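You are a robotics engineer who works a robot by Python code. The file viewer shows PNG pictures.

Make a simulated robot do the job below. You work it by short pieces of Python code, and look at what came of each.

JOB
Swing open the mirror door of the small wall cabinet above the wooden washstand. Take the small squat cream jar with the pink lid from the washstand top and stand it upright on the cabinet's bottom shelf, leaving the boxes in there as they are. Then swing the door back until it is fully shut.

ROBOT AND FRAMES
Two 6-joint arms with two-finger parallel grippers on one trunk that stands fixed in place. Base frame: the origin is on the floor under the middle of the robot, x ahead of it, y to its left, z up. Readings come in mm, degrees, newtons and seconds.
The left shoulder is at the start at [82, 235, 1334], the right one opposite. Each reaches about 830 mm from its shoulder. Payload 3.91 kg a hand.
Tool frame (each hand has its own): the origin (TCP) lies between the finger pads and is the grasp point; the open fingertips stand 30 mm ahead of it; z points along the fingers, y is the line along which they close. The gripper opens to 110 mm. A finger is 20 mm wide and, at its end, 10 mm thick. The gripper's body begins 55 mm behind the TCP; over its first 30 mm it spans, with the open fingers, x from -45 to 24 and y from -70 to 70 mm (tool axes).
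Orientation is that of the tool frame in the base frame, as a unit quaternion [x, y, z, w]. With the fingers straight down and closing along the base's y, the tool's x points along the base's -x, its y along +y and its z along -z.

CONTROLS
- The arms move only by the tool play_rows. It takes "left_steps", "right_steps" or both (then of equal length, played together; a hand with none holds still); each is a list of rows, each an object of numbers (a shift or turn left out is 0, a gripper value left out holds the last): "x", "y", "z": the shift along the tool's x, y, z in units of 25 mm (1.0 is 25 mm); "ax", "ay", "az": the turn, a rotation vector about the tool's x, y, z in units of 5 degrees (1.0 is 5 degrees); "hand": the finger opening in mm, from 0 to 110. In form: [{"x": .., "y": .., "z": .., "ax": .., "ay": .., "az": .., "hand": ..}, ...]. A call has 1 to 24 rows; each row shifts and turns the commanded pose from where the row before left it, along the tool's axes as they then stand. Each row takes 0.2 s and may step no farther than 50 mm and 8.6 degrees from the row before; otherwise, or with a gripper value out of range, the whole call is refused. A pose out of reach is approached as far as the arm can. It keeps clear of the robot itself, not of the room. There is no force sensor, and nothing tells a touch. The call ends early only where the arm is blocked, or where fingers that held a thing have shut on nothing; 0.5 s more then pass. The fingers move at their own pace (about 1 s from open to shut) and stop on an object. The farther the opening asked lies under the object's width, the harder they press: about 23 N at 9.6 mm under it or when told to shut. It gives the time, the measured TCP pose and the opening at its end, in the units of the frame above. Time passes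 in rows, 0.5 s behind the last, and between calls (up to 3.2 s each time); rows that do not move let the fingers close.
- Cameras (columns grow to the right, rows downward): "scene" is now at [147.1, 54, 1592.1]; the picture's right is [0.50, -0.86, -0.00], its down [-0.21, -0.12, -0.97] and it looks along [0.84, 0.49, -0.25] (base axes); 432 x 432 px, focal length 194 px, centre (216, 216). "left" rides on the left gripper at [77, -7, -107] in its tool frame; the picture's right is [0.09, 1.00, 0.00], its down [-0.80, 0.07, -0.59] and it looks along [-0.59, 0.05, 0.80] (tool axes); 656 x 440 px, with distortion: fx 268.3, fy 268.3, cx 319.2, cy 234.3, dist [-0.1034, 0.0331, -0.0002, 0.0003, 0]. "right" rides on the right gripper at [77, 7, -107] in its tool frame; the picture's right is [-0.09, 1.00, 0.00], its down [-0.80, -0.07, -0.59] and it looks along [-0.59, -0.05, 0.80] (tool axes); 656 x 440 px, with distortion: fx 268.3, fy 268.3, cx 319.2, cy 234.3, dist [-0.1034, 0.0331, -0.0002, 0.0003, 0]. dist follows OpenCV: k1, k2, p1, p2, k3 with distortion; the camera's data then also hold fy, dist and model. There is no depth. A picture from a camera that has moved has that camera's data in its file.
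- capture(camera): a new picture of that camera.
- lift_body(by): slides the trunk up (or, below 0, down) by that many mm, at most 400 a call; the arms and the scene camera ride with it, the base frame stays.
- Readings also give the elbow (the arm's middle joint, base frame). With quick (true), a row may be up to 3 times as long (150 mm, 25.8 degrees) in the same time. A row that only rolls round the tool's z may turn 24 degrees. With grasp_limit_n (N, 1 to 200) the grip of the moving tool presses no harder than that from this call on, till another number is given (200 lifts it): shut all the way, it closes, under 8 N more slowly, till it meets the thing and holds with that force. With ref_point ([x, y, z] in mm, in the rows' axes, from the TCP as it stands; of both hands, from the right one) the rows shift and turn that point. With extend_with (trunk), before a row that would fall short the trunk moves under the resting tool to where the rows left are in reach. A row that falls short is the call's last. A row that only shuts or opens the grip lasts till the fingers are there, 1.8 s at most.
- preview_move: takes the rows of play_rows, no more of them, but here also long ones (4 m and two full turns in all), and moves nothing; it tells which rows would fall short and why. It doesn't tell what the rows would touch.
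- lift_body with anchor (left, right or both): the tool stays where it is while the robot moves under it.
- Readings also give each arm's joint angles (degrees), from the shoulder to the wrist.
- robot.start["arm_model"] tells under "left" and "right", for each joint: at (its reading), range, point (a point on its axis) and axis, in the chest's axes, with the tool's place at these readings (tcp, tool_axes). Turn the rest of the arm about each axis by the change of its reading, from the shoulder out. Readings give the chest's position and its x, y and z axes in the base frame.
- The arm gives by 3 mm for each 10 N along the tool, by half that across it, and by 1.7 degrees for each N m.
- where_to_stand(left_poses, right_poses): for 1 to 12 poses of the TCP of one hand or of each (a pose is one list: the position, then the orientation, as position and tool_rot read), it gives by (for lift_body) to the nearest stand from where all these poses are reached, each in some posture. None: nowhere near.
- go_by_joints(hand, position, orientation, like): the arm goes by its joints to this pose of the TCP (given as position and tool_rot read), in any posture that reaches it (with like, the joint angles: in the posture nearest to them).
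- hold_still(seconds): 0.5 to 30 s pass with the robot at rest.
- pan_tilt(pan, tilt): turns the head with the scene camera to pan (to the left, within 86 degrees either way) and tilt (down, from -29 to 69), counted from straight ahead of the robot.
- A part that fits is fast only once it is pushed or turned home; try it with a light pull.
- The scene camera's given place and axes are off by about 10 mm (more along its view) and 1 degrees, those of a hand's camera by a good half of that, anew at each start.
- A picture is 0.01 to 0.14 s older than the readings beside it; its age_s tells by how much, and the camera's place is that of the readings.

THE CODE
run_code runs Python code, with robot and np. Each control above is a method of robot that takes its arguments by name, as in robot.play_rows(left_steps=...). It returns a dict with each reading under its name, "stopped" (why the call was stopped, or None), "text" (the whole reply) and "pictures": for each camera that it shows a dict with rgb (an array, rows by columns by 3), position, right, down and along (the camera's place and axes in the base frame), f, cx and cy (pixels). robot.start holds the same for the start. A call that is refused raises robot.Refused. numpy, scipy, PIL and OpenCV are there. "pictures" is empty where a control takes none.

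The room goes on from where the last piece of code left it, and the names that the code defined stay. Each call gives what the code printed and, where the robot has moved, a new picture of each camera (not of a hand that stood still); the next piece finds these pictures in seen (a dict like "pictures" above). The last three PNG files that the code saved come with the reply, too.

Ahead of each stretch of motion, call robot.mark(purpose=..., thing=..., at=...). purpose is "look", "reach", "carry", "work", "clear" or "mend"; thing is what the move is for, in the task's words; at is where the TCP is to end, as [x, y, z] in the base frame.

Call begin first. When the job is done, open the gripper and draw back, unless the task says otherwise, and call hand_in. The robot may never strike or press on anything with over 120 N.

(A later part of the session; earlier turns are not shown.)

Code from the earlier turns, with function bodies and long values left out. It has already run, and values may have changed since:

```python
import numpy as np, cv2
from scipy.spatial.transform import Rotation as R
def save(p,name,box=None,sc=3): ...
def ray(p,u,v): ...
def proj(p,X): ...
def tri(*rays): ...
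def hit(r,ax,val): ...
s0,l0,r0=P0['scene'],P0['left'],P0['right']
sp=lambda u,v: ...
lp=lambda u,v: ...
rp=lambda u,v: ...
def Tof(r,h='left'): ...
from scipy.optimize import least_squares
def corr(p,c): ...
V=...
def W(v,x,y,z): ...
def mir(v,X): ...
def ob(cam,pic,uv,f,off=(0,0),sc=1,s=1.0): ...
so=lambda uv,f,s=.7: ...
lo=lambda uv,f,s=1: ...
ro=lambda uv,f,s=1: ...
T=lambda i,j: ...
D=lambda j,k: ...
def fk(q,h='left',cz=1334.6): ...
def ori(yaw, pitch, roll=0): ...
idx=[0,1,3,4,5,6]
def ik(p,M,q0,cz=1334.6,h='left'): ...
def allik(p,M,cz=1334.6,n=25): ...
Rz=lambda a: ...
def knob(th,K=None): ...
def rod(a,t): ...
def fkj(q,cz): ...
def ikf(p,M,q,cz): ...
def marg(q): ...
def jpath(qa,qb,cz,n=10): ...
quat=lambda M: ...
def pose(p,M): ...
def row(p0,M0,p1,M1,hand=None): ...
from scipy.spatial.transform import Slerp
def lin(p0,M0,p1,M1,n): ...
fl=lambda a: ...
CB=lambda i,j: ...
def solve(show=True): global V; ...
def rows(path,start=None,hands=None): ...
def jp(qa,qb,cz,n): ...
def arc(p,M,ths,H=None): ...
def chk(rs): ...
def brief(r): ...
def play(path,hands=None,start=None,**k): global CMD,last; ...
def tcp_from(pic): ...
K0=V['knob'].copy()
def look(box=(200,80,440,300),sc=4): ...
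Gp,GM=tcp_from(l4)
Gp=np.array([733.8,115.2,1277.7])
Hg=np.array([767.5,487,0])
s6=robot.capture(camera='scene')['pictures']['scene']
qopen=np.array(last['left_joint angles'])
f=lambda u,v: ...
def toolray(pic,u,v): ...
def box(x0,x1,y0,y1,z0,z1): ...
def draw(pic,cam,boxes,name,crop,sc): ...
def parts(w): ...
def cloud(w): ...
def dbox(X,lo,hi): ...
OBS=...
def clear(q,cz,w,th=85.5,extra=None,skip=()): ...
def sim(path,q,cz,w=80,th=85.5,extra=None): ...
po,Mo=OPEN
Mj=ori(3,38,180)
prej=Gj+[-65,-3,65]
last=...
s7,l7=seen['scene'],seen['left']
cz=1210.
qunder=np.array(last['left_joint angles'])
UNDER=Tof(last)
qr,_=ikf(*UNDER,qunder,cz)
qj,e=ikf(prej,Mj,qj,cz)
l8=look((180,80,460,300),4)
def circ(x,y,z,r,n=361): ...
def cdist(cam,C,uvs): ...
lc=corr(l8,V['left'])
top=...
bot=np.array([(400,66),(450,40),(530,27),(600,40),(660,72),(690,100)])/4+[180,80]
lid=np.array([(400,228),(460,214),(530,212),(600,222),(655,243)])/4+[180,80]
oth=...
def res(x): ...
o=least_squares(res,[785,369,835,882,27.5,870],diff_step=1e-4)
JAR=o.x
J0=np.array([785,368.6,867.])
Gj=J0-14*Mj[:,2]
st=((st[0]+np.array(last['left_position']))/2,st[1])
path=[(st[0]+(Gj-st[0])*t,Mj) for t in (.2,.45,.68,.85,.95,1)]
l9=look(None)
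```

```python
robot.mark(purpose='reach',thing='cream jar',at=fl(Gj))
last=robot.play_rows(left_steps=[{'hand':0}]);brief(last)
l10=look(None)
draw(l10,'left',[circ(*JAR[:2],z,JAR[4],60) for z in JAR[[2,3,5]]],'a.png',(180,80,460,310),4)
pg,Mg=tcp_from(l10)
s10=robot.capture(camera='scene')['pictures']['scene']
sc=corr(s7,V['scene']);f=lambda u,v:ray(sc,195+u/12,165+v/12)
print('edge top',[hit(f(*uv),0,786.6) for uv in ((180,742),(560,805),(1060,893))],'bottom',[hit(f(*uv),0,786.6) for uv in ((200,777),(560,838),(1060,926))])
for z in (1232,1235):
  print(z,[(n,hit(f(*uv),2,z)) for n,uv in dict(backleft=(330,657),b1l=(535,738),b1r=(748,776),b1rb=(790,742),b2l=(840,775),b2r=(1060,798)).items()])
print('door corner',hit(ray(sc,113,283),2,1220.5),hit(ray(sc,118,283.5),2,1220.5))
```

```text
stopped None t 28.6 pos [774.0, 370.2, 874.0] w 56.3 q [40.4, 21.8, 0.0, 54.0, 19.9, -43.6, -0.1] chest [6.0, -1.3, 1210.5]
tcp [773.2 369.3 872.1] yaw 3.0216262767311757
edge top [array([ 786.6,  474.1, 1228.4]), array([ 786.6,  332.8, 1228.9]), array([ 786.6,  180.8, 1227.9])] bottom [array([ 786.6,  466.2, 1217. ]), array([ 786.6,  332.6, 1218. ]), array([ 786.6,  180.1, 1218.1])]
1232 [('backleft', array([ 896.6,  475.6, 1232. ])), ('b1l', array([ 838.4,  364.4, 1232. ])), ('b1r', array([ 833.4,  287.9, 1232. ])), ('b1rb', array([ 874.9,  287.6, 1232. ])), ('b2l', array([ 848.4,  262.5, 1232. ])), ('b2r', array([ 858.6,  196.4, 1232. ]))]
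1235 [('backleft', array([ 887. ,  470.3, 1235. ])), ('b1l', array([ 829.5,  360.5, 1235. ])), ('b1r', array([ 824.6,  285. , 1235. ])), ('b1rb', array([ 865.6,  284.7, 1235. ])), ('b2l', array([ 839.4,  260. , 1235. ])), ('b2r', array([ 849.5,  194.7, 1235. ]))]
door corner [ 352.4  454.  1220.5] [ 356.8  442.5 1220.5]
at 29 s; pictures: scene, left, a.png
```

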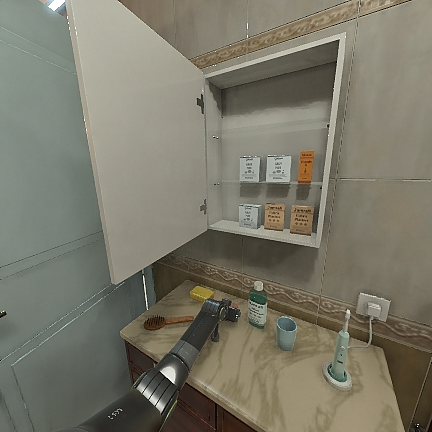

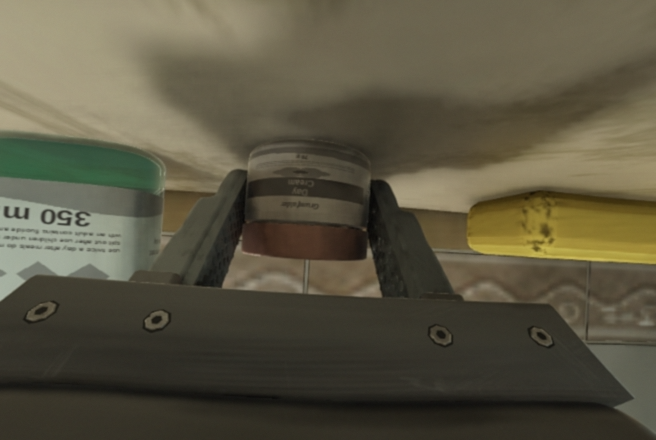

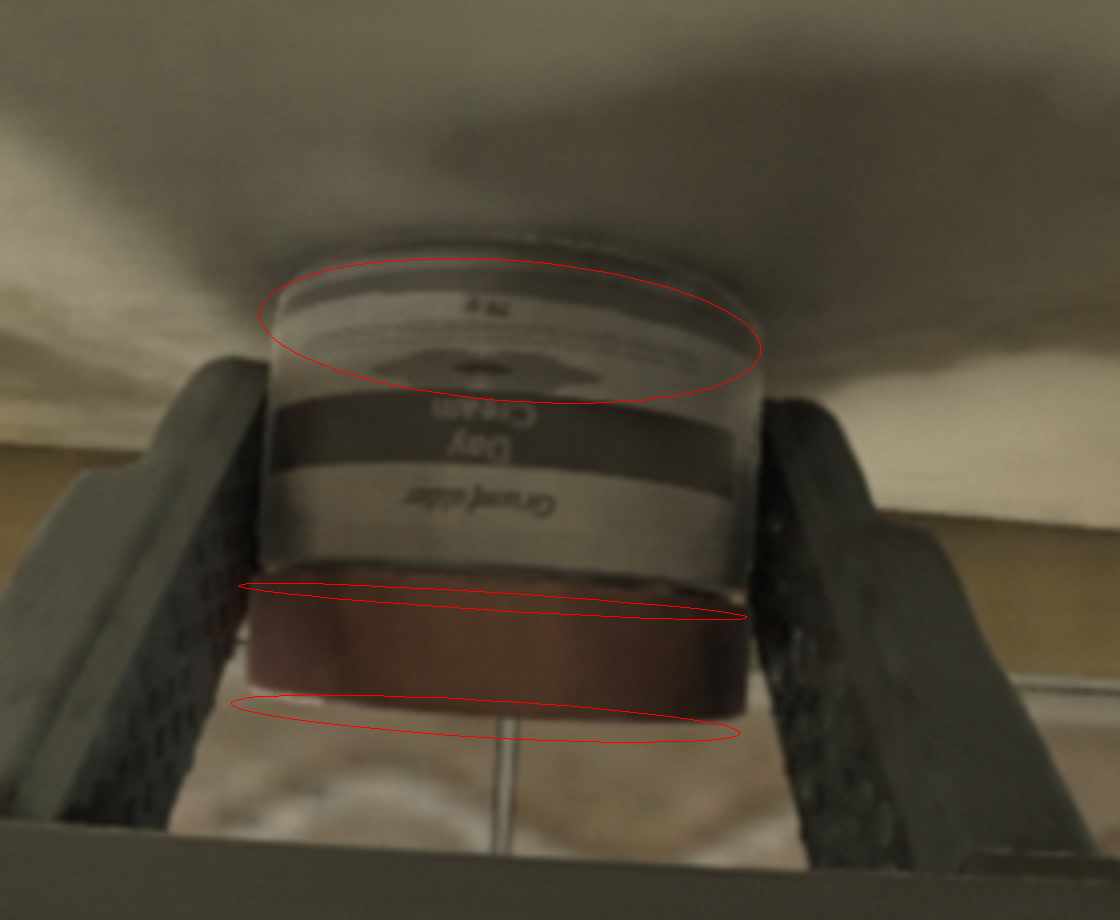

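```python
pg=np.array([773.7,369,873.2]);JB=Mg.T@(np.array([785.3,369,843.3])-pg);JU=Mg.T@[0,0,1]
JC=(np.vstack([circ(785.3,369,z,28,25) for z in (843.3,864,885.5)])-pg)@Mg
yawp=15;Mp=Rz(yawp-3)@Mg;dirp=Rz(yawp)@[1,0,0]
tgt=np.array([827,418,1232.]);Gs=tgt-Mp@JB;pres=Gs-105*dirp+[0,0,22]
OBS['bottom']=([786,73,1218],[918,488,1232])
def bez(P,n,ease=True):
    P=[np.array(p,float) for p in P];ts=np.linspace(0,1,400);from math import comb
    k=len(P)-1;C=sum(comb(k,i)*(ts**i*(1-ts)**(k-i))[:,None]*P[i] for i in range(k+1))
    s=np.r_[0,np.cumsum(np.linalg.norm(np.diff(C,axis=0),axis=1))]
    w=np.ones(n)
    if ease: w[0]=w[-1]=.35;w[1]=w[-2]=.7
    u=np.cumsum(w)/w.sum()
    return [np.array([np.interp(x*s[-1],s,C[:,j]) for j in range(3)]) for x in u],u
def bpath(P,Ma,Mb,n):
    pts,u=bez(P,n);sl=Slerp([0,1],R.from_matrix([Ma,Mb]));return [(p,sl(min(x,1)).as_matrix()) for p,x in zip(pts,u)]
up=pg+[0,0,125]
carry=bpath([up,up+[-70,0,50],pres+[0,-8,-150],pres],Mg,Mp,11)
q=sim([(up,Mg)]+carry,last['left_joint angles'],1335,56,extra=JC)
q=sim(lin(pres,Mp,Gs+[0,0,10],Mp,5)+[(Gs,Mp)],q,1335,56,extra=JC)
print(clear(q,1335,66))
```

```text
0 [774. 369. 998.] [ 40.  22.   0.  54.  19. -44.   0.] 0.0 [('bottle', 29), ('door', 77), ('wall', 102)]
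1 [ 764.  369. 1005.] [ 39.  22.   0.  59.  18. -47.   2.] 0.0 [('bottle', 29), ('door', 72), ('wall', 111)]
2 [ 748.  370. 1022.] [ 36.  23.   0.  67.  17. -52.   5.] 0.0 [('bottle', 33), ('door', 62), ('wall', 127)]
3 [ 731.  371. 1051.] [ 34.  24.   0.  75.  16. -59.   9.] 0.0 [('bottle', 41), ('door', 53), ('bottom', 119)]
4 [ 721.  374. 1083.] [ 35.  26.   0.  81.  16. -65.  12.] 0.0 [('door', 52), ('bottle', 57), ('bottom', 102)]
5 [ 716.  377. 1116.] [ 36.  28.   0.  85.  16. -70.  14.] 0.0 [('door', 44), ('bottle', 81), ('bottom', 89)]
6 [ 714.  379. 1149.] [ 39.  29.   0.  87.  16. -75.  16.] 0.0 [('door', 34), ('bottom', 66), ('lwall', 101)]
7 [ 714.  382. 1182.] [ 42.  31.   0.  88.  17. -79.  17.] 0.0 [('door', 24), ('bottom', 41), ('lwall', 83)]
8 [ 714.  384. 1215.] [ 45.  32.   0.  89.  17. -84.  18.] 0.0 [('door', 15), ('bottom', 33), ('lwall', 69)]
9 [ 714.  386. 1249.] [ 49.  33.   0.  89.  17. -88.  19.] 0.0 [('door', 7), ('bottom', 33), ('lwall', 67)]
10 [ 714.  388. 1272.] [ 52.  34.   0.  88.  17. -90.  19.] 0.0 [('door', 2), ('bottom', 34), ('lwall', 66)]
11 [ 714.  388. 1284.] [ 53.  34.   0.  88.  17. -91.  19.] 0.2 [('door', 1), ('bottom', 39), ('lwall', 66)]
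0 [ 735.  394. 1282.] [ 55.  33.   0.  82.  16. -88.  18.] 0.0 [('door', 4), ('bottom', 23), ('lwall', 47)]
1 [ 755.  399. 1279.] [ 57.  32.   0.  76.  15. -84.  16.] 0.0 [('door', 9), ('bottom', 17), ('lwall', 31)]
2 [ 775.  405. 1277.] [ 60.  32.   0.  69.  15. -80.  14.] 0.0 [('bottom', 15), ('door', 16), ('box1', 19)]
3 [ 795.  410. 1274.] [ 63.  31.   0.  61.  14. -75.  13.] 0.0 [('bottom', 12), ('door', 13), ('box1', 15)]
4 [ 816.  416. 1272.] [ 66.  30.   0.  53.  13. -70.  11.] 0.0 [('door', 10), ('bottom', 10), ('box1', 11)]
5 [ 816.  416. 1262.] [ 65.  30.   0.  53.  13. -70.  11.] 0.1 [('bottom', 0), ('door', 10), ('box1', 11)]
[('bottom', 3), ('box1', 6), ('lwall', 7)]
at 29 s; pictures: none, as the robot has not moved
```

```python
yawp=16;Mp=Rz(yawp-3)@Mg;dirp=Rz(yawp)@[1,0,0];Mpre=Rz(21-3)@Mg
Gs=tgt-Mp@JB;pres=Gs-98*dirp+[0,-14,22]
up=pg+[0,0,110]
carry=bpath([up,up+[-65,0,50],pres+[0,-4,-150],pres],Mg,Mpre,11)
q=sim([(up,Mg)]+carry,last['left_joint angles'],1320,56,extra=JC)
q=sim(lin(pres,Mpre,Gs-55*dirp+[0,0,14],Mp,3)+lin(Gs-55*dirp+[0,0,14],Mp,Gs+[0,0,8],Mp,3),q,1320,56,extra=JC)
```

```text
0 [774. 369. 983.] [ 40.  22.   0.  54.  19. -44.   0.] 0.0 [('bottle', 29), ('door', 88), ('wall', 102)]
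1 [765. 369. 991.] [ 39.  22.   0.  59.  18. -47.   3.] 0.0 [('bottle', 29), ('door', 83), ('wall', 111)]
2 [ 749.  369. 1010.] [ 36.  23.   0.  67.  16. -52.   6.] 0.0 [('bottle', 32), ('door', 71), ('wall', 126)]
3 [ 734.  369. 1041.] [ 35.  24.   0.  75.  14. -60.  11.] 0.0 [('bottle', 39), ('door', 61), ('bottom', 125)]
4 [ 726.  370. 1075.] [ 36.  25.   0.  81.  13. -66.  14.] 0.0 [('bottle', 48), ('door', 61), ('bottom', 104)]
5 [ 722.  370. 1109.] [ 38.  26.   0.  84.  12. -72.  16.] 0.0 [('door', 56), ('bottle', 70), ('bottom', 86)]
6 [ 721.  371. 1144.] [ 41.  27.   0.  86.  11. -77.  18.] 0.0 [('door', 48), ('bottom', 67), ('bottle', 100)]
7 [ 720.  372. 1178.] [ 44.  28.   0.  87.  11. -82.  20.] 0.0 [('bottom', 38), ('door', 45), ('box1', 81)]
8 [ 721.  373. 1213.] [ 48.  28.   0.  88.  10. -87.  21.] 0.0 [('bottom', 26), ('door', 39), ('box1', 69)]
9 [ 721.  373. 1248.] [ 52.  29.   0.  87.   9. -91.  22.] 0.0 [('bottom', 25), ('door', 34), ('box1', 66)]
10 [ 721.  374. 1272.] [ 55.  29.   0.  86.   8. -94.  22.] 0.0 [('bottom', 27), ('door', 31), ('box1', 65)]
11 [ 721.  374. 1284.] [ 57.  30.   0.  86.   8. -95.  22.] 0.2 [('door', 30), ('bottom', 34), ('box1', 65)]
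0 [ 735.  383. 1281.] [ 58.  31.   0.  82.  10. -91.  21.] 0.0 [('bottom', 23), ('door', 24), ('box1', 52)]
1 [ 749.  392. 1279.] [ 59.  31.   0.  77.  12. -88.  18.] 0.0 [('bottom', 17), ('door', 19), ('box1', 39)]
2 [ 763.  400. 1276.] [ 60.  32.   0.  73.  14. -84.  16.] 0.0 [('bottom', 14), ('door', 15), ('lwall', 27)]
3 [ 780.  405. 1274.] [ 62.  31.   0.  67.  13. -80.  15.] 0.0 [('bottom', 12), ('box1', 16), ('door', 17)]
4 [ 798.  410. 1272.] [ 65.  31.   0.  60.  13. -76.  13.] 0.0 [('bottom', 10), ('box1', 13), ('door', 13)]
5 [ 816.  415. 1270.] [ 68.  30.   0.  52.  12. -71.  12.] 0.0 [('bottom', 8), ('door', 10), ('box1', 11)]
at 29 s; pictures: none, as the robot has not moved
```

```python
robot.mark(purpose='carry',thing='cream jar',at=fl(pres))
last=robot.lift_body(by=110);brief(last);cz=last['chest position'][2]
if last['stopped'] is None and last['left_width']>50:
    play(carry)
    l11=look((60,40,600,310),2.4)
```

```text
stopped None t 30.5 pos [774.1, 368.7, 980.4] w 56.3 q [40.4, 21.8, 0.0, 54.0, 20.2, -43.6, 0.0] chest [4.7, -0.1, 1319.6]
max step [34.7  2. ] 11
stopped None t 33.1 pos [717.9, 374.2, 1285.8] w 56.3 q [56.7, 30.0, 0.0, 86.8, 8.1, -95.6, 22.4] chest [4.6, -0.1, 1319.6]
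err [-3.6 -0.2  1.9] [0.2 0.1 0.2]
tcp [ 719.6  373.3 1287.6] yaw 20.969303784158267
at 33 s; pictures: scene, right, left, a.png
```

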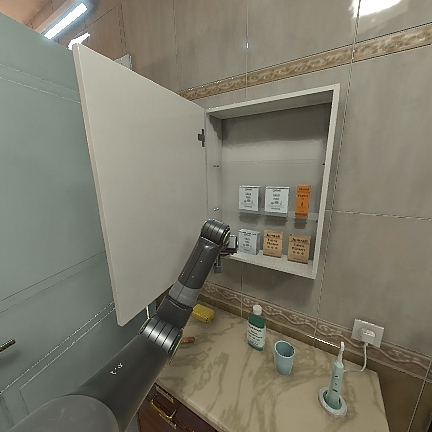

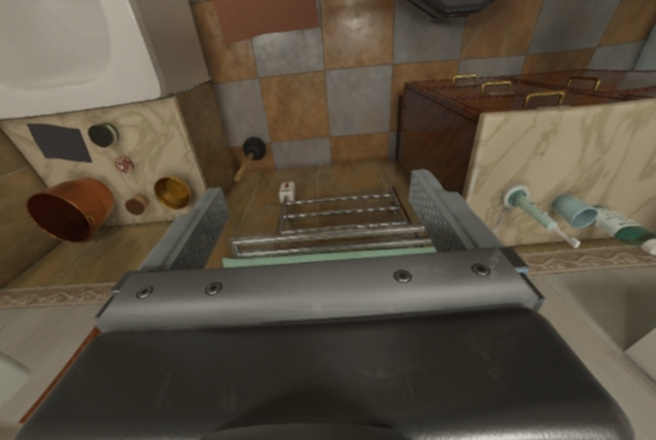

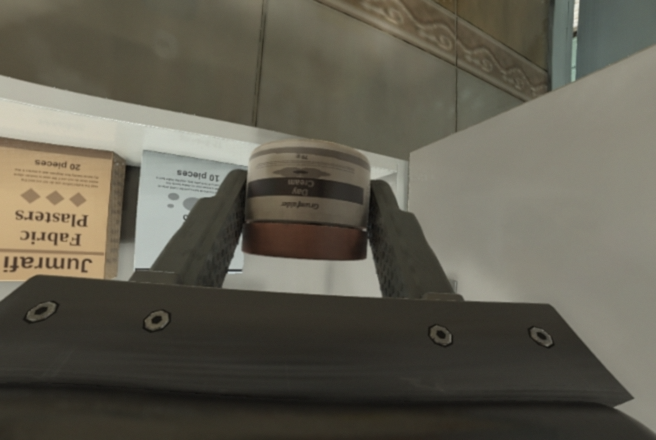

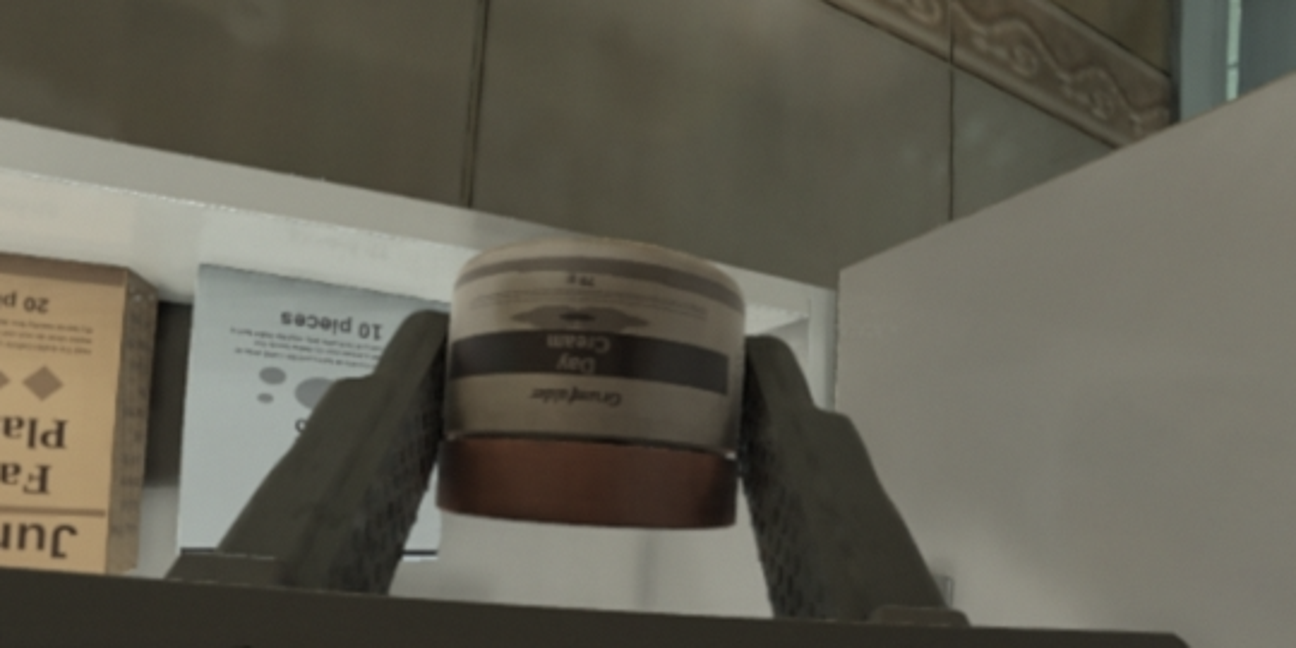

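```python
lc=corr(l11,V['left']);g=lambda u,v:ray(lc,60+u/2.4,40+v/2.4)
print('top edge',[hit(g(*uv),0,786.6) for uv in ((10,169),(220,207),(460,248),(770,306))])
print('bottom edge',[hit(g(*uv),0,786.6) for uv in ((10,118),(220,158),(470,209),(800,283))])
print('wall inner front',hit(g(808,330),0,786.6),'door edge',hit(g(840,270),2,1220.5),hit(g(840,270),0,768),'back corner',hit(g(648,560),0,905))
print('box1 r',tri(g(200,265),f(748,776)),'box1 top l',tri(g(438,556),f(538,487)),'top r',tri(g(180,551),f(760,505)))
print('box1 l',[hit(g(438,540),0,x) for x in (825,832,840)])
print('box2 l',tri(g(126,267),f(840,775)))
save(l11,'a.png',(340,130,480,310),6)
```

```text
top edge [array([ 786.6,  262.3, 1233.6]), array([ 786.6,  302.4, 1233.9]), array([ 786.6,  358.8, 1233.9]), array([ 786.6,  457.7, 1233.3])]
bottom edge [array([ 786.6,  261.5, 1222.7]), array([ 786.6,  301.3, 1222.3]), array([ 786.6,  360.6, 1222.9]), array([ 786.6,  469.5, 1223.4])]
wall inner front [ 786.6  473.6 1238.7] door edge [ 775.6  476.7 1220.5] [ 768.   469.8 1224. ] back corner [ 905.   478.1 1330.8]
box1 r (array([ 836.2,  289. , 1233.2]), array([2., 2.])) box1 top l (array([ 835.6,  364.7, 1319.8]), array([1.1, 1.1])) top r (array([ 837.5,  289.4, 1320.2]), array([0.5, 0.5]))
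box1 l [array([ 825. ,  363.8, 1314.1]), array([ 832. ,  364.8, 1314.9]), array([ 840. ,  366. , 1315.7])]
box2 l (array([ 854.7,  264.5, 1232.1]), array([2.1, 2.1]))
at 33 s; pictures: a.png
```

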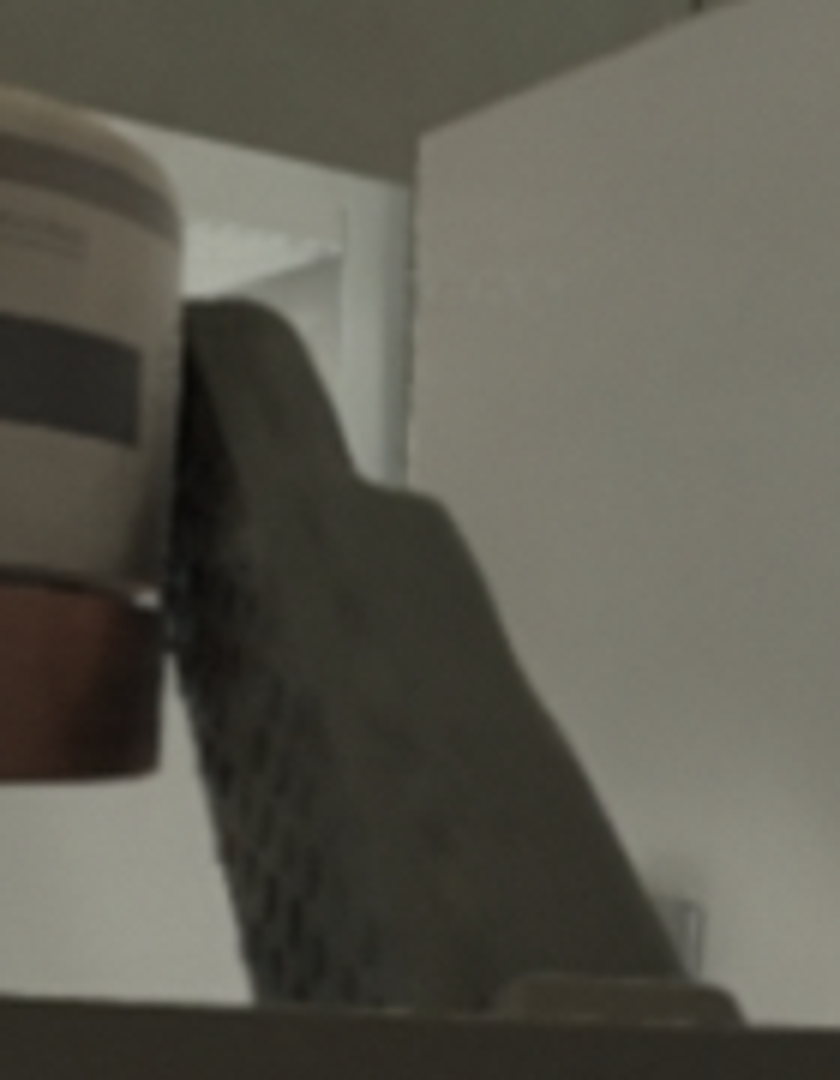

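```python
OBS['box1']=([835,288,1233],[880,365,1324]);OBS['lwall']=([786,474,1220],[918,488,1776])
st=tcp_from(l11);st=((st[0]+np.array(last['left_position']))/2,st[1])
tgt=np.array([828,416.5,1232.6]);Gs=tgt-Mp@JB
a=Gs-55*dirp+[0,0,15]
path=lin(*st,a,Mp,4)+lin(a,Mp,Gs+[0,0,9],Mp,5)
sim(path,last['left_joint angles'],cz,56,extra=JC)
robot.mark(purpose='carry',thing='cream jar',at=fl(Gs))
play(path,start=st)
l12=look((60,40,600,310),2.4)
```

```text
0 [ 730.  380. 1284.] [ 58.  30.   0.  83.   9. -93.  21.] 0.0 [('door', 26), ('bottom', 28), ('lwall', 63)]
1 [ 741.  386. 1282.] [ 58.  31.   0.  80.  11. -90.  19.] 0.0 [('bottom', 21), ('door', 22), ('lwall', 51)]
2 [ 753.  392. 1280.] [ 59.  31.   0.  76.  12. -87.  18.] 0.0 [('bottom', 18), ('door', 19), ('lwall', 40)]
3 [ 764.  399. 1278.] [ 60.  32.   0.  72.  14. -84.  16.] 0.0 [('bottom', 16), ('door', 17), ('lwall', 31)]
4 [ 774.  402. 1276.] [ 62.  31.   0.  69.  13. -82.  15.] 0.0 [('bottom', 14), ('door', 20), ('box1', 23)]
5 [ 785.  405. 1275.] [ 63.  31.   0.  65.  13. -79.  14.] 0.0 [('bottom', 13), ('box1', 16), ('door', 18)]
6 [ 796.  408. 1274.] [ 65.  31.   0.  61.  13. -77.  13.] 0.0 [('bottom', 12), ('box1', 14), ('door', 16)]
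7 [ 806.  411. 1273.] [ 66.  31.   0.  56.  13. -74.  13.] 0.0 [('bottom', 11), ('box1', 11), ('door', 14)]
8 [ 817.  414. 1272.] [ 68.  30.   0.  52.  12. -72.  12.] 0.0 [('box1', 9), ('bottom', 10), ('door', 12)]
max step [13.1  1.2] 9
stopped None t 35.3 pos [818.4, 414.8, 1271.7] w 56.3 q [68.1, 30.7, 0.0, 51.9, 12.7, -71.3, 11.8] chest [6.9, -0.7, 1319.6]
err [1.7 0.9 0.2] [-0.2 -0.2  0. ]
tcp [ 818.2  413.8 1272.4] yaw 16.021378643136313
at 35 s; pictures: scene, left, a.png
```

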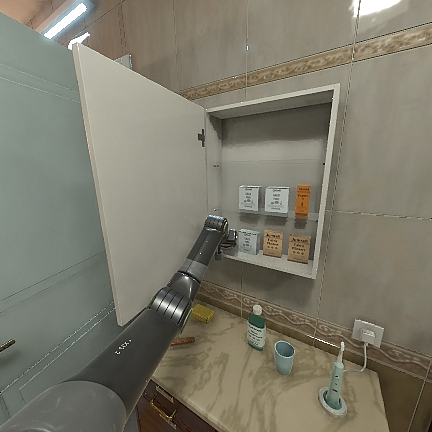

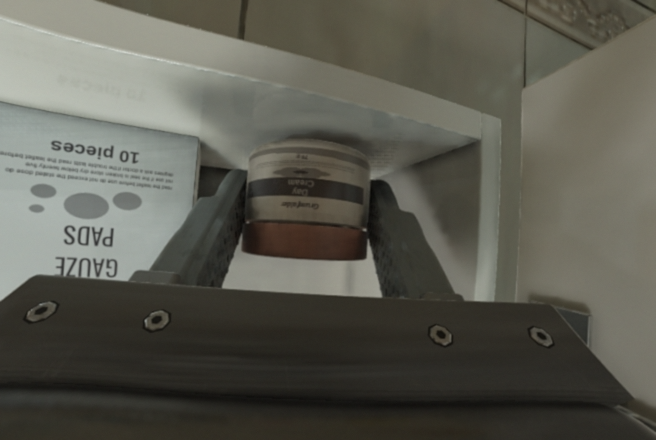

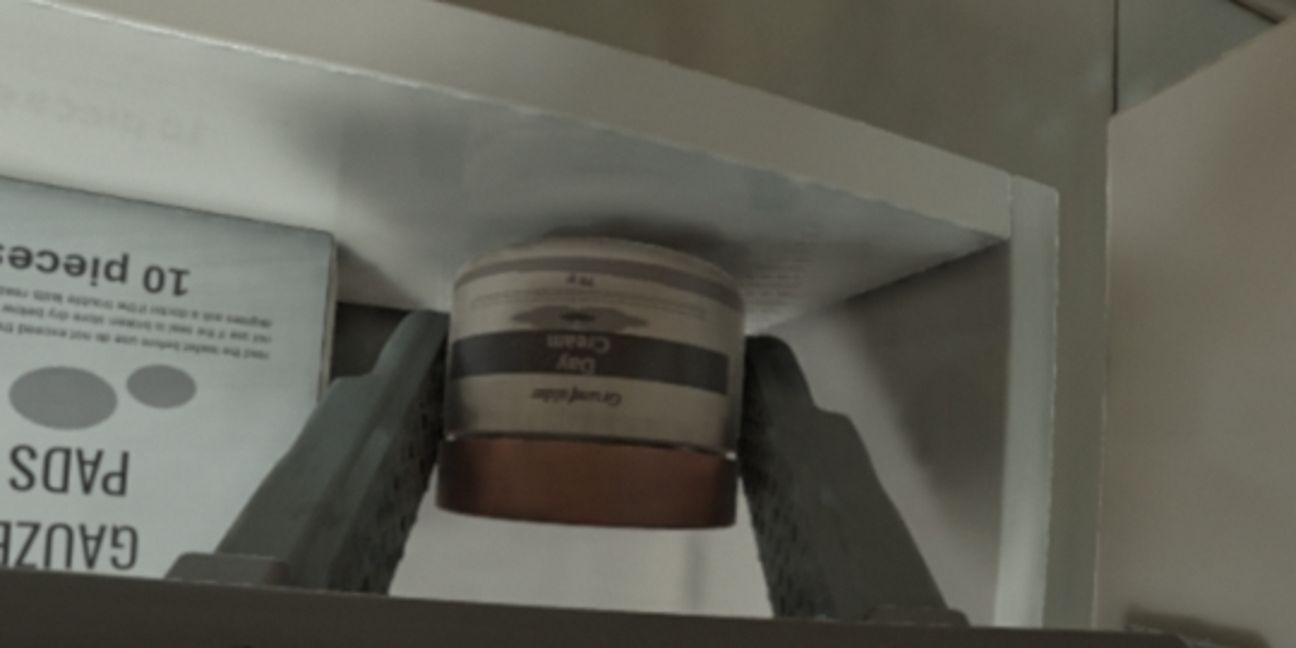

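```python
lc2=corr(l12,V['left']);g2=lambda u,v:ray(lc2,60+u/2.4,40+v/2.4)
print('corner',tri(g2(1009,238),ray(lc,340+343/6,130+247/6)))
print('top edge',[hit(g2(*uv),0,786.6) for uv in ((20,2),(300,62),(560,117),(900,208),(1009,238))])
print('box corner',hit(g2(333,234),0,836))
p,M=tcp_from(l12);print('jar base',p+M@JB,'up',np.round(M@JU*57.3,1))
draw(l12,'left',[JC[i*25:i*25+25]@M.T+p for i in range(3)],'a.png',(180,80,460,310),4)
```

```text
corner (array([ 792. ,  478.1, 1231.3]), array([0.3, 0.3]))
top edge [array([ 786.6,  344. , 1234.8]), array([ 786.6,  368.9, 1234.4]), array([ 786.6,  397.8, 1234.2]), array([ 786.6,  448.9, 1234.6]), array([ 786.6,  471.4, 1234.3])]
box corner [ 836.   367.9 1236.3]
jar base [ 829.6  416.3 1242.5] up [-0.2  0.2 57.3]
at 35 s; pictures: a.png
```

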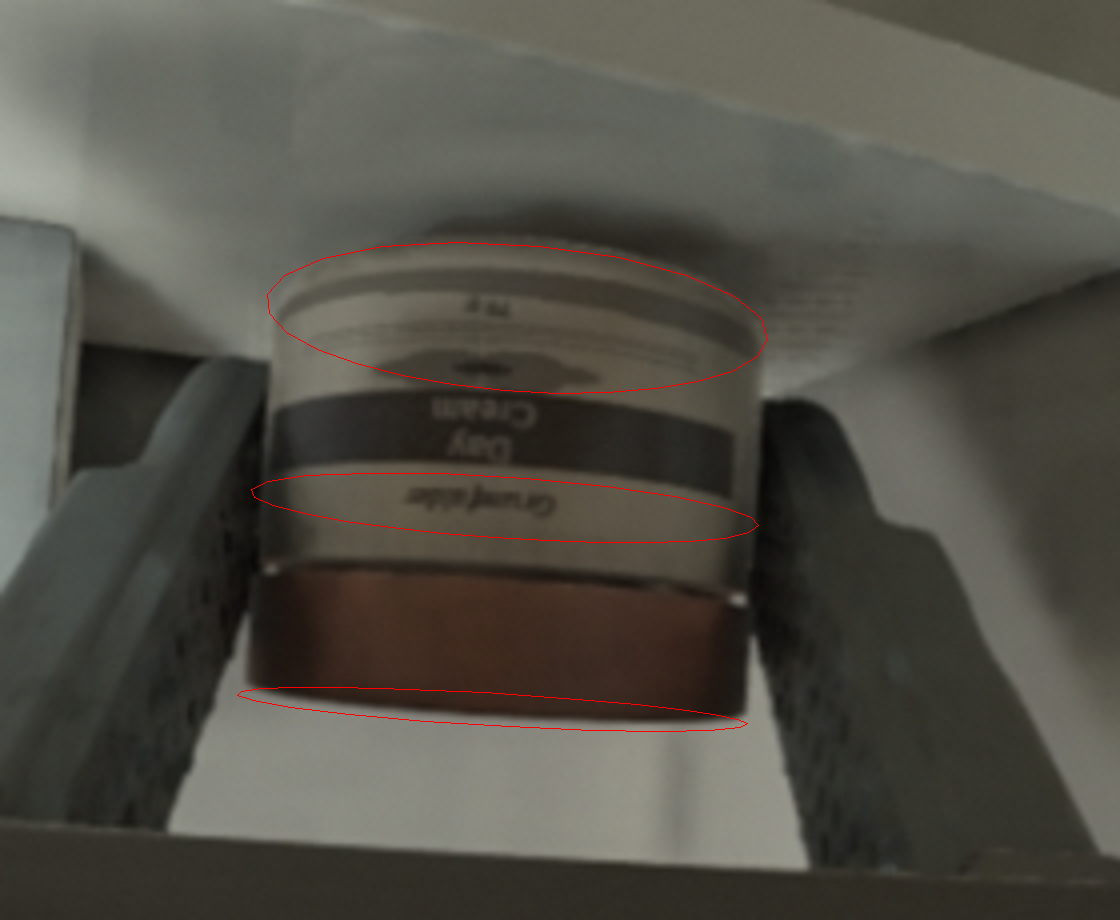

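```python
st=tcp_from(l12)
path=[(st[0]+[.3,.8,-5],st[1]),(st[0]+[.5,1,-8],st[1])]
robot.mark(purpose='carry',thing='cream jar',at=fl(path[-1][0]))
play(path,start=st)
l13=look((60,40,600,310),2.4)
```

```text
max step [5.1 0. ] 2
stopped None t 36.7 pos [817.9, 415.7, 1265.2] w 56.3 q [67.1, 30.6, 0.0, 52.4, 12.7, -70.7, 12.0] chest [4.9, -0.8, 1319.9]
err [-0.8  0.9  0.8] [ 0.  -0.1  0.2]
tcp [ 817.7  414.5 1265.5] yaw 16.0245560566599
at 37 s; pictures: scene, left, a.png
```

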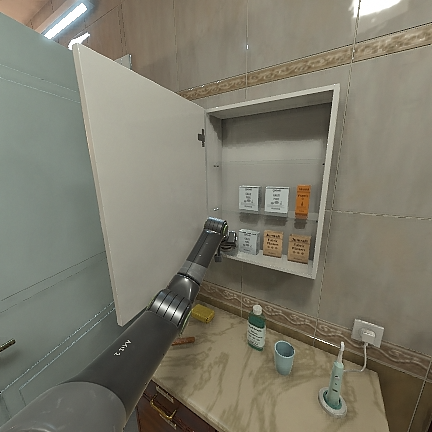

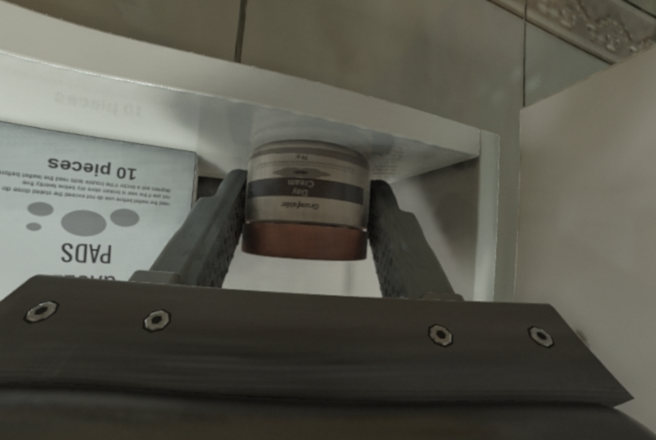

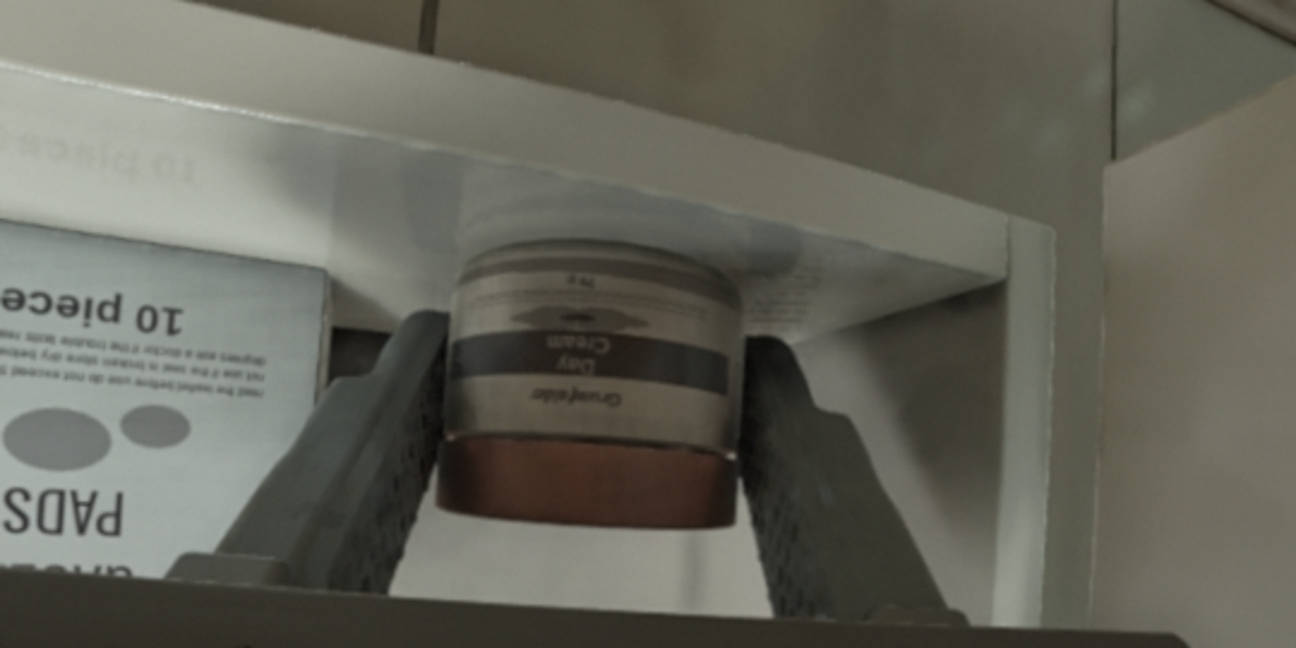

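```python
st=tcp_from(l13)
out=[(st[0]-d*dirp+[0,0,h],st[1]) for d,h in ((0,0),(6,2),(20,6),(40,10),(60,12))]+[(st[0]-80*dirp+[0,-6,10],Rz(2)@st[1])]
sim(out,last['left_joint angles'],cz,65)
robot.mark(purpose='clear',thing='cream jar',at=fl(out[-1][0]))
play(out,[65]*len(out),start=st)
l14=look((60,40,600,310),2.4)
```

```text
0 [ 818.  415. 1266.] [ 68.  30.   0.  52.  12. -71.  12.] 0.0 [('box1', 5), ('bottom', 7), ('lwall', 10)]
1 [ 812.  413. 1268.] [ 67.  30.   0.  54.  13. -72.  12.] 0.2 [('box1', 5), ('bottom', 9), ('door', 12)]
2 [ 798.  409. 1272.] [ 65.  31.   0.  60.  13. -76.  13.] 0.0 [('box1', 10), ('bottom', 13), ('door', 15)]
3 [ 779.  403. 1276.] [ 62.  31.   0.  67.  13. -80.  15.] 0.0 [('box1', 16), ('bottom', 17), ('door', 18)]
4 [ 760.  398. 1278.] [ 60.  32.   0.  74.  14. -84.  17.] 0.0 [('door', 15), ('bottom', 19), ('lwall', 28)]
5 [ 741.  386. 1276.] [ 57.  31.   0.  80.  12. -89.  20.] 0.0 [('door', 22), ('bottom', 23), ('lwall', 48)]
max step [22.5  2. ] 6
stopped None t 39.4 pos [739.4, 391.1, 1274.7] w 65.4 q [56.5, 31.8, 0.0, 81.1, 12.4, -88.6, 19.6] chest [4.7, -0.8, 1319.8]
err [-1.4  4.6 -0.8] [ 0.2 -0.1 -0.2]
tcp [ 739.8  389.7 1274.7] yaw 17.849087585878806
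at 39 s; pictures: scene, left, a.png
```

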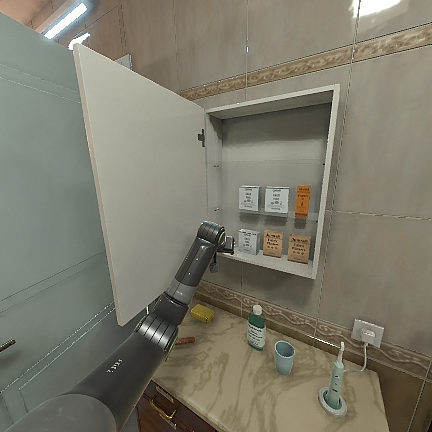

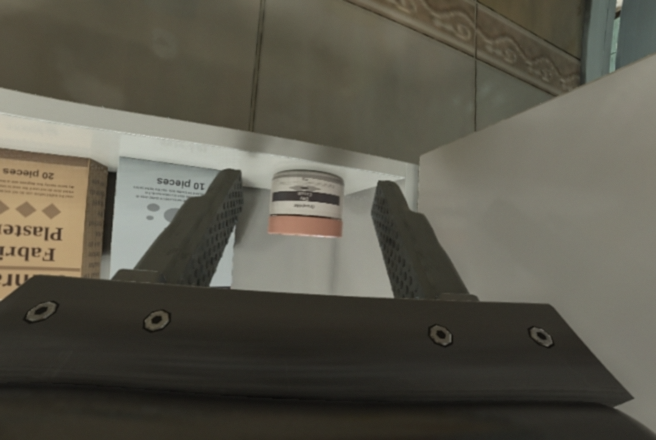

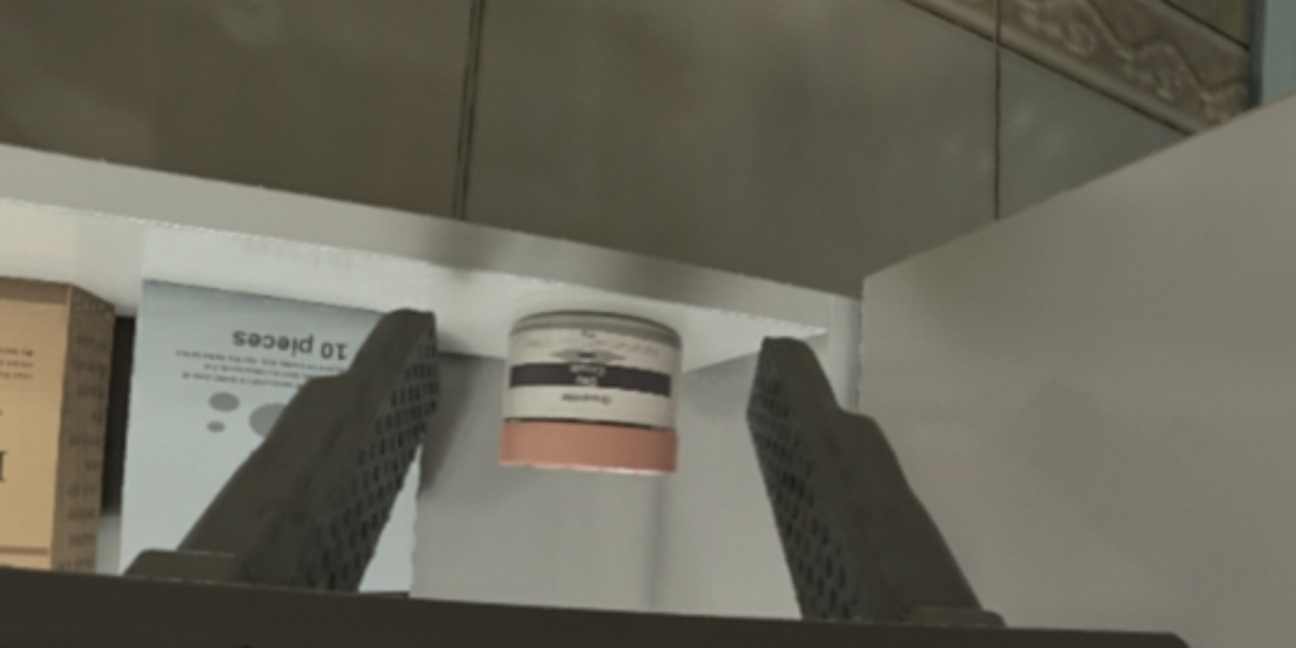

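```python
from math import comb
cz=last['chest position'][2];st=tcp_from(l14)
sc=corr(seen['scene'],V['scene']);print('door corner px',proj(sc,Hg+Rz(-85.5)@(D(1,3)(V)-Hg)),proj(sc,Hg+Rz(-85.5)@(D(1,4)(V)-Hg)))
qa,_=ikf(*st,last['left_joint angles'],cz)
prek=po-22*Mo[:,2]+[0,0,-25];qb,_=ikf(prek,Mo,qopen,cz);print(qa,qb)
CL=cloud(65)
def cl(q):
    p,M,_,P=fkj(q,cz);X=np.vstack([CL@M.T+p,np.linspace(P[1],P[2],12),np.linspace(P[2],P[4],12)]);rad=np.r_[np.zeros(len(CL)),np.full(12,52),np.linspace(52,40,12)]
    Y=(X-Hg)@RD.T+Hg
    return p,np.array([(dbox(Y,[765,73,1220],[786,488,1776])-rad).min()]+[(dbox(X,*OBS[k])-rad).min() for k in ('bottom','bottle','table')])
RD=Rz(85.5)
def qbez(x,ts):
    C=[qa]+[np.insert(x[i*6:i*6+6],2,0) for i in range(3)]+[qb]
    return sum(comb(4,i)*(ts**i*(1-ts)**(4-i))[:,None]*C[i] for i in range(5))
ts=np.linspace(0,1,25);need=np.minimum(42,17+150*np.minimum(ts,1-ts))
def res(x):
    Q=qbez(x,ts);o=[cl(q) for q in Q];P=np.array([a for a,b in o]);C=np.array([b for a,b in o])
    return np.r_[(np.diff(Q,axis=0)*[2,2,0,2,2,3,2]).ravel(),np.diff(P,axis=0).ravel()*.7,4*np.maximum(0,need[:,None]-C).ravel(),5*np.maximum(0,np.abs(Q[:,5])-107)]
x0=np.concatenate([(qa*(1-t)+qb*t+np.array([-25,-10,0,0,0,0,0]))[idx] for t in (.25,.5,.75)])
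o=least_squares(res,x0,max_nfev=25,diff_step=1e-3)
tt=np.linspace(0,1,300);F=[fkj(q,cz)[:2] for q in qbez(o.x,tt)]
ds=[max(np.linalg.norm(b[0]-a[0])/36,np.degrees(R.from_matrix(a[1].T@b[1]).magnitude())/8) for a,b in zip(F,F[1:])];s=np.r_[0,np.cumsum(ds)];print(s[-1])
n=24;back=[(lambda r:(r[0],R.from_matrix(r[1]).as_matrix()))(fkj(q,cz)) for q in qbez(o.x,np.interp(np.linspace(0,s[-1],n+1)[1:],s,tt))]
sim(back,qa,cz,65);print(chk(rows(back,st)));print(robot.preview_move(left_steps=rows(back,st))['text'])
```

```text
door corner px [[119.  323.2]] [[73.5 45.7]]
[ 56.9  31.4   0.   80.6  12.  -88.6  19.3] [  2.2  58.8   0.   71.2  19.6 103.2  93.5]
20.32016580037314
0 [ 732.  384. 1261.] [ 51.  31.   0.  87.  10. -83.  23.] 0.0 [('bottom', 22), ('door', 23), ('lwall', 55)]
1 [ 723.  378. 1249.] [ 45.  30.   0.  93.   9. -76.  26.] 0.0 [('bottom', 26), ('door', 30), ('lwall', 65)]
2 [ 713.  371. 1240.] [ 40.  30.   0.  97.   8. -69.  30.] 0.0 [('bottom', 34), ('door', 36), ('lwall', 76)]
3 [ 704.  365. 1231.] [ 35.  30.   0. 101.   7. -62.  34.] 0.0 [('door', 41), ('bottom', 44), ('lwall', 86)]
4 [ 695.  360. 1224.] [ 31.  30.   0. 102.   7. -53.  38.] 0.0 [('door', 46), ('bottom', 55), ('lwall', 95)]
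5 [ 686.  357. 1215.] [ 27.  30.   0. 103.   7. -44.  42.] 0.0 [('door', 45), ('bottom', 67), ('lwall', 103)]
6 [ 677.  357. 1206.] [ 23.  30.   0. 103.   7. -35.  46.] 0.0 [('door', 39), ('bottom', 78), ('lwall', 110)]
7 [ 668.  359. 1195.] [ 20.  31.   0. 102.   8. -25.  50.] 0.0 [('door', 44), ('bottom', 91), ('lwall', 118)]
8 [ 657.  366. 1182.] [ 17.  32.   0. 100.   9. -15.  54.] 0.0 [('door', 50), ('bottom', 103), ('lwall', 125)]
9 [ 644.  379. 1167.] [13. 33.  0. 97. 11. -4. 58.] 0.0 [('door', 51), ('bottom', 119), ('lwall', 134)]
10 [ 628.  398. 1151.] [10. 35.  0. 93. 13.  7. 63.] 0.1 [('door', 54), ('bottom', 139), ('lwall', 147)]
11 [ 611.  420. 1139.] [ 8. 37.  0. 90. 15. 18. 66.] 0.0 [('door', 63), ('bottom', 159), ('lwall', 162)]
12 [ 592.  442. 1129.] [ 6. 39.  0. 86. 17. 27. 69.] 0.0 [('door', 58), ('table', 153), ('brush', 161)]
13 [ 573.  464. 1124.] [ 4. 41.  0. 83. 19. 35. 72.] 0.0 [('door', 49), ('table', 145), ('brush', 156)]
14 [ 551.  486. 1123.] [ 2. 43.  0. 80. 20. 43. 75.] 0.0 [('door', 49), ('table', 142), ('brush', 157)]
15 [ 529.  506. 1127.] [ 0. 45.  0. 77. 22. 52. 78.] 0.0 [('door', 47), ('table', 145), ('brush', 160)]
16 [ 505.  523. 1136.] [-1. 47.  0. 74. 23. 60. 81.] 0.0 [('door', 48), ('table', 151), ('brush', 170)]
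17 [ 481.  534. 1151.] [-2. 50.  0. 72. 24. 69. 83.] 0.0 [('door', 44), ('table', 158), ('brush', 186)]
18 [ 461.  537. 1169.] [-2. 52.  0. 71. 24. 76. 86.] 0.0 [('door', 40), ('table', 165), ('brush', 200)]
19 [ 444.  535. 1185.] [-2. 54.  0. 70. 24. 83. 88.] 0.0 [('door', 36), ('table', 172), ('brush', 204)]
20 [ 429.  530. 1201.] [-1. 56.  0. 70. 23. 88. 89.] 0.0 [('door', 33), ('table', 179), ('brush', 205)]
21 [ 416.  523. 1214.] [-0. 57.  0. 70. 22. 94. 91.] 0.0 [('door', 29), ('table', 188), ('brush', 207)]
22 [ 404.  515. 1226.] [ 1. 58.  0. 71. 21. 99. 92.] 0.0 [('door', 24), ('table', 198), ('brush', 211)]
23 [ 393.  506. 1236.] [  2.  59.   0.  71.  20. 103.  94.] 0.0 [('door', 19), ('table', 209), ('brush', 216)]
(np.float64(30.460553076592923), np.float64(6.774583245779927))
every row is in reach
at 39 s; pictures: scene
```

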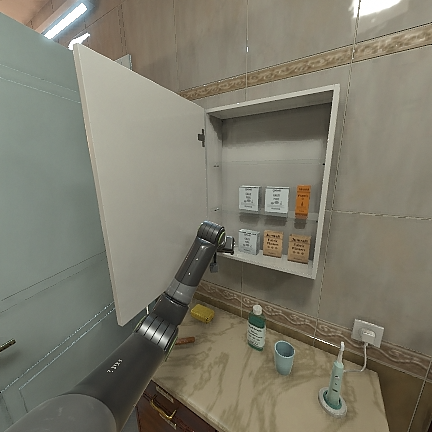

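```python
robot.mark(purpose='reach',thing='mirror door knob',at=fl(back[-1][0]))
play(back,start=st)
l15=look((200,60,440,300),4)
lc=corr(l15,V['left']);Kt=GM.T@(K0-Gp);Ko=po+Mo@Kt;print(Kt,Ko,(proj(lc,Ko)-[200,60])*4)
s15=robot.capture(camera='scene')['pictures']['scene'];save(s15,'b.png',(195,170,335,380),6)
```

```text
max step [30.5  6.8] 24
stopped None t 45.4 pos [396.3, 504.0, 1233.4] w 65.4 q [2.4, 58.1, 0.0, 71.5, 19.0, 102.6, 92.9] chest [2.8, 0.6, 1319.7]
err [ 3.7 -2.5 -2.6] [-0.2  0.   0.5]
tcp [ 395.5  503.2 1232.7] yaw -85.10597384251906
[ 0.7  0.4 16. ] [ 394.7  481.8 1289.8] [[418.9 560.3]]
at 45 s; pictures: scene, left, a.png, b.png
```

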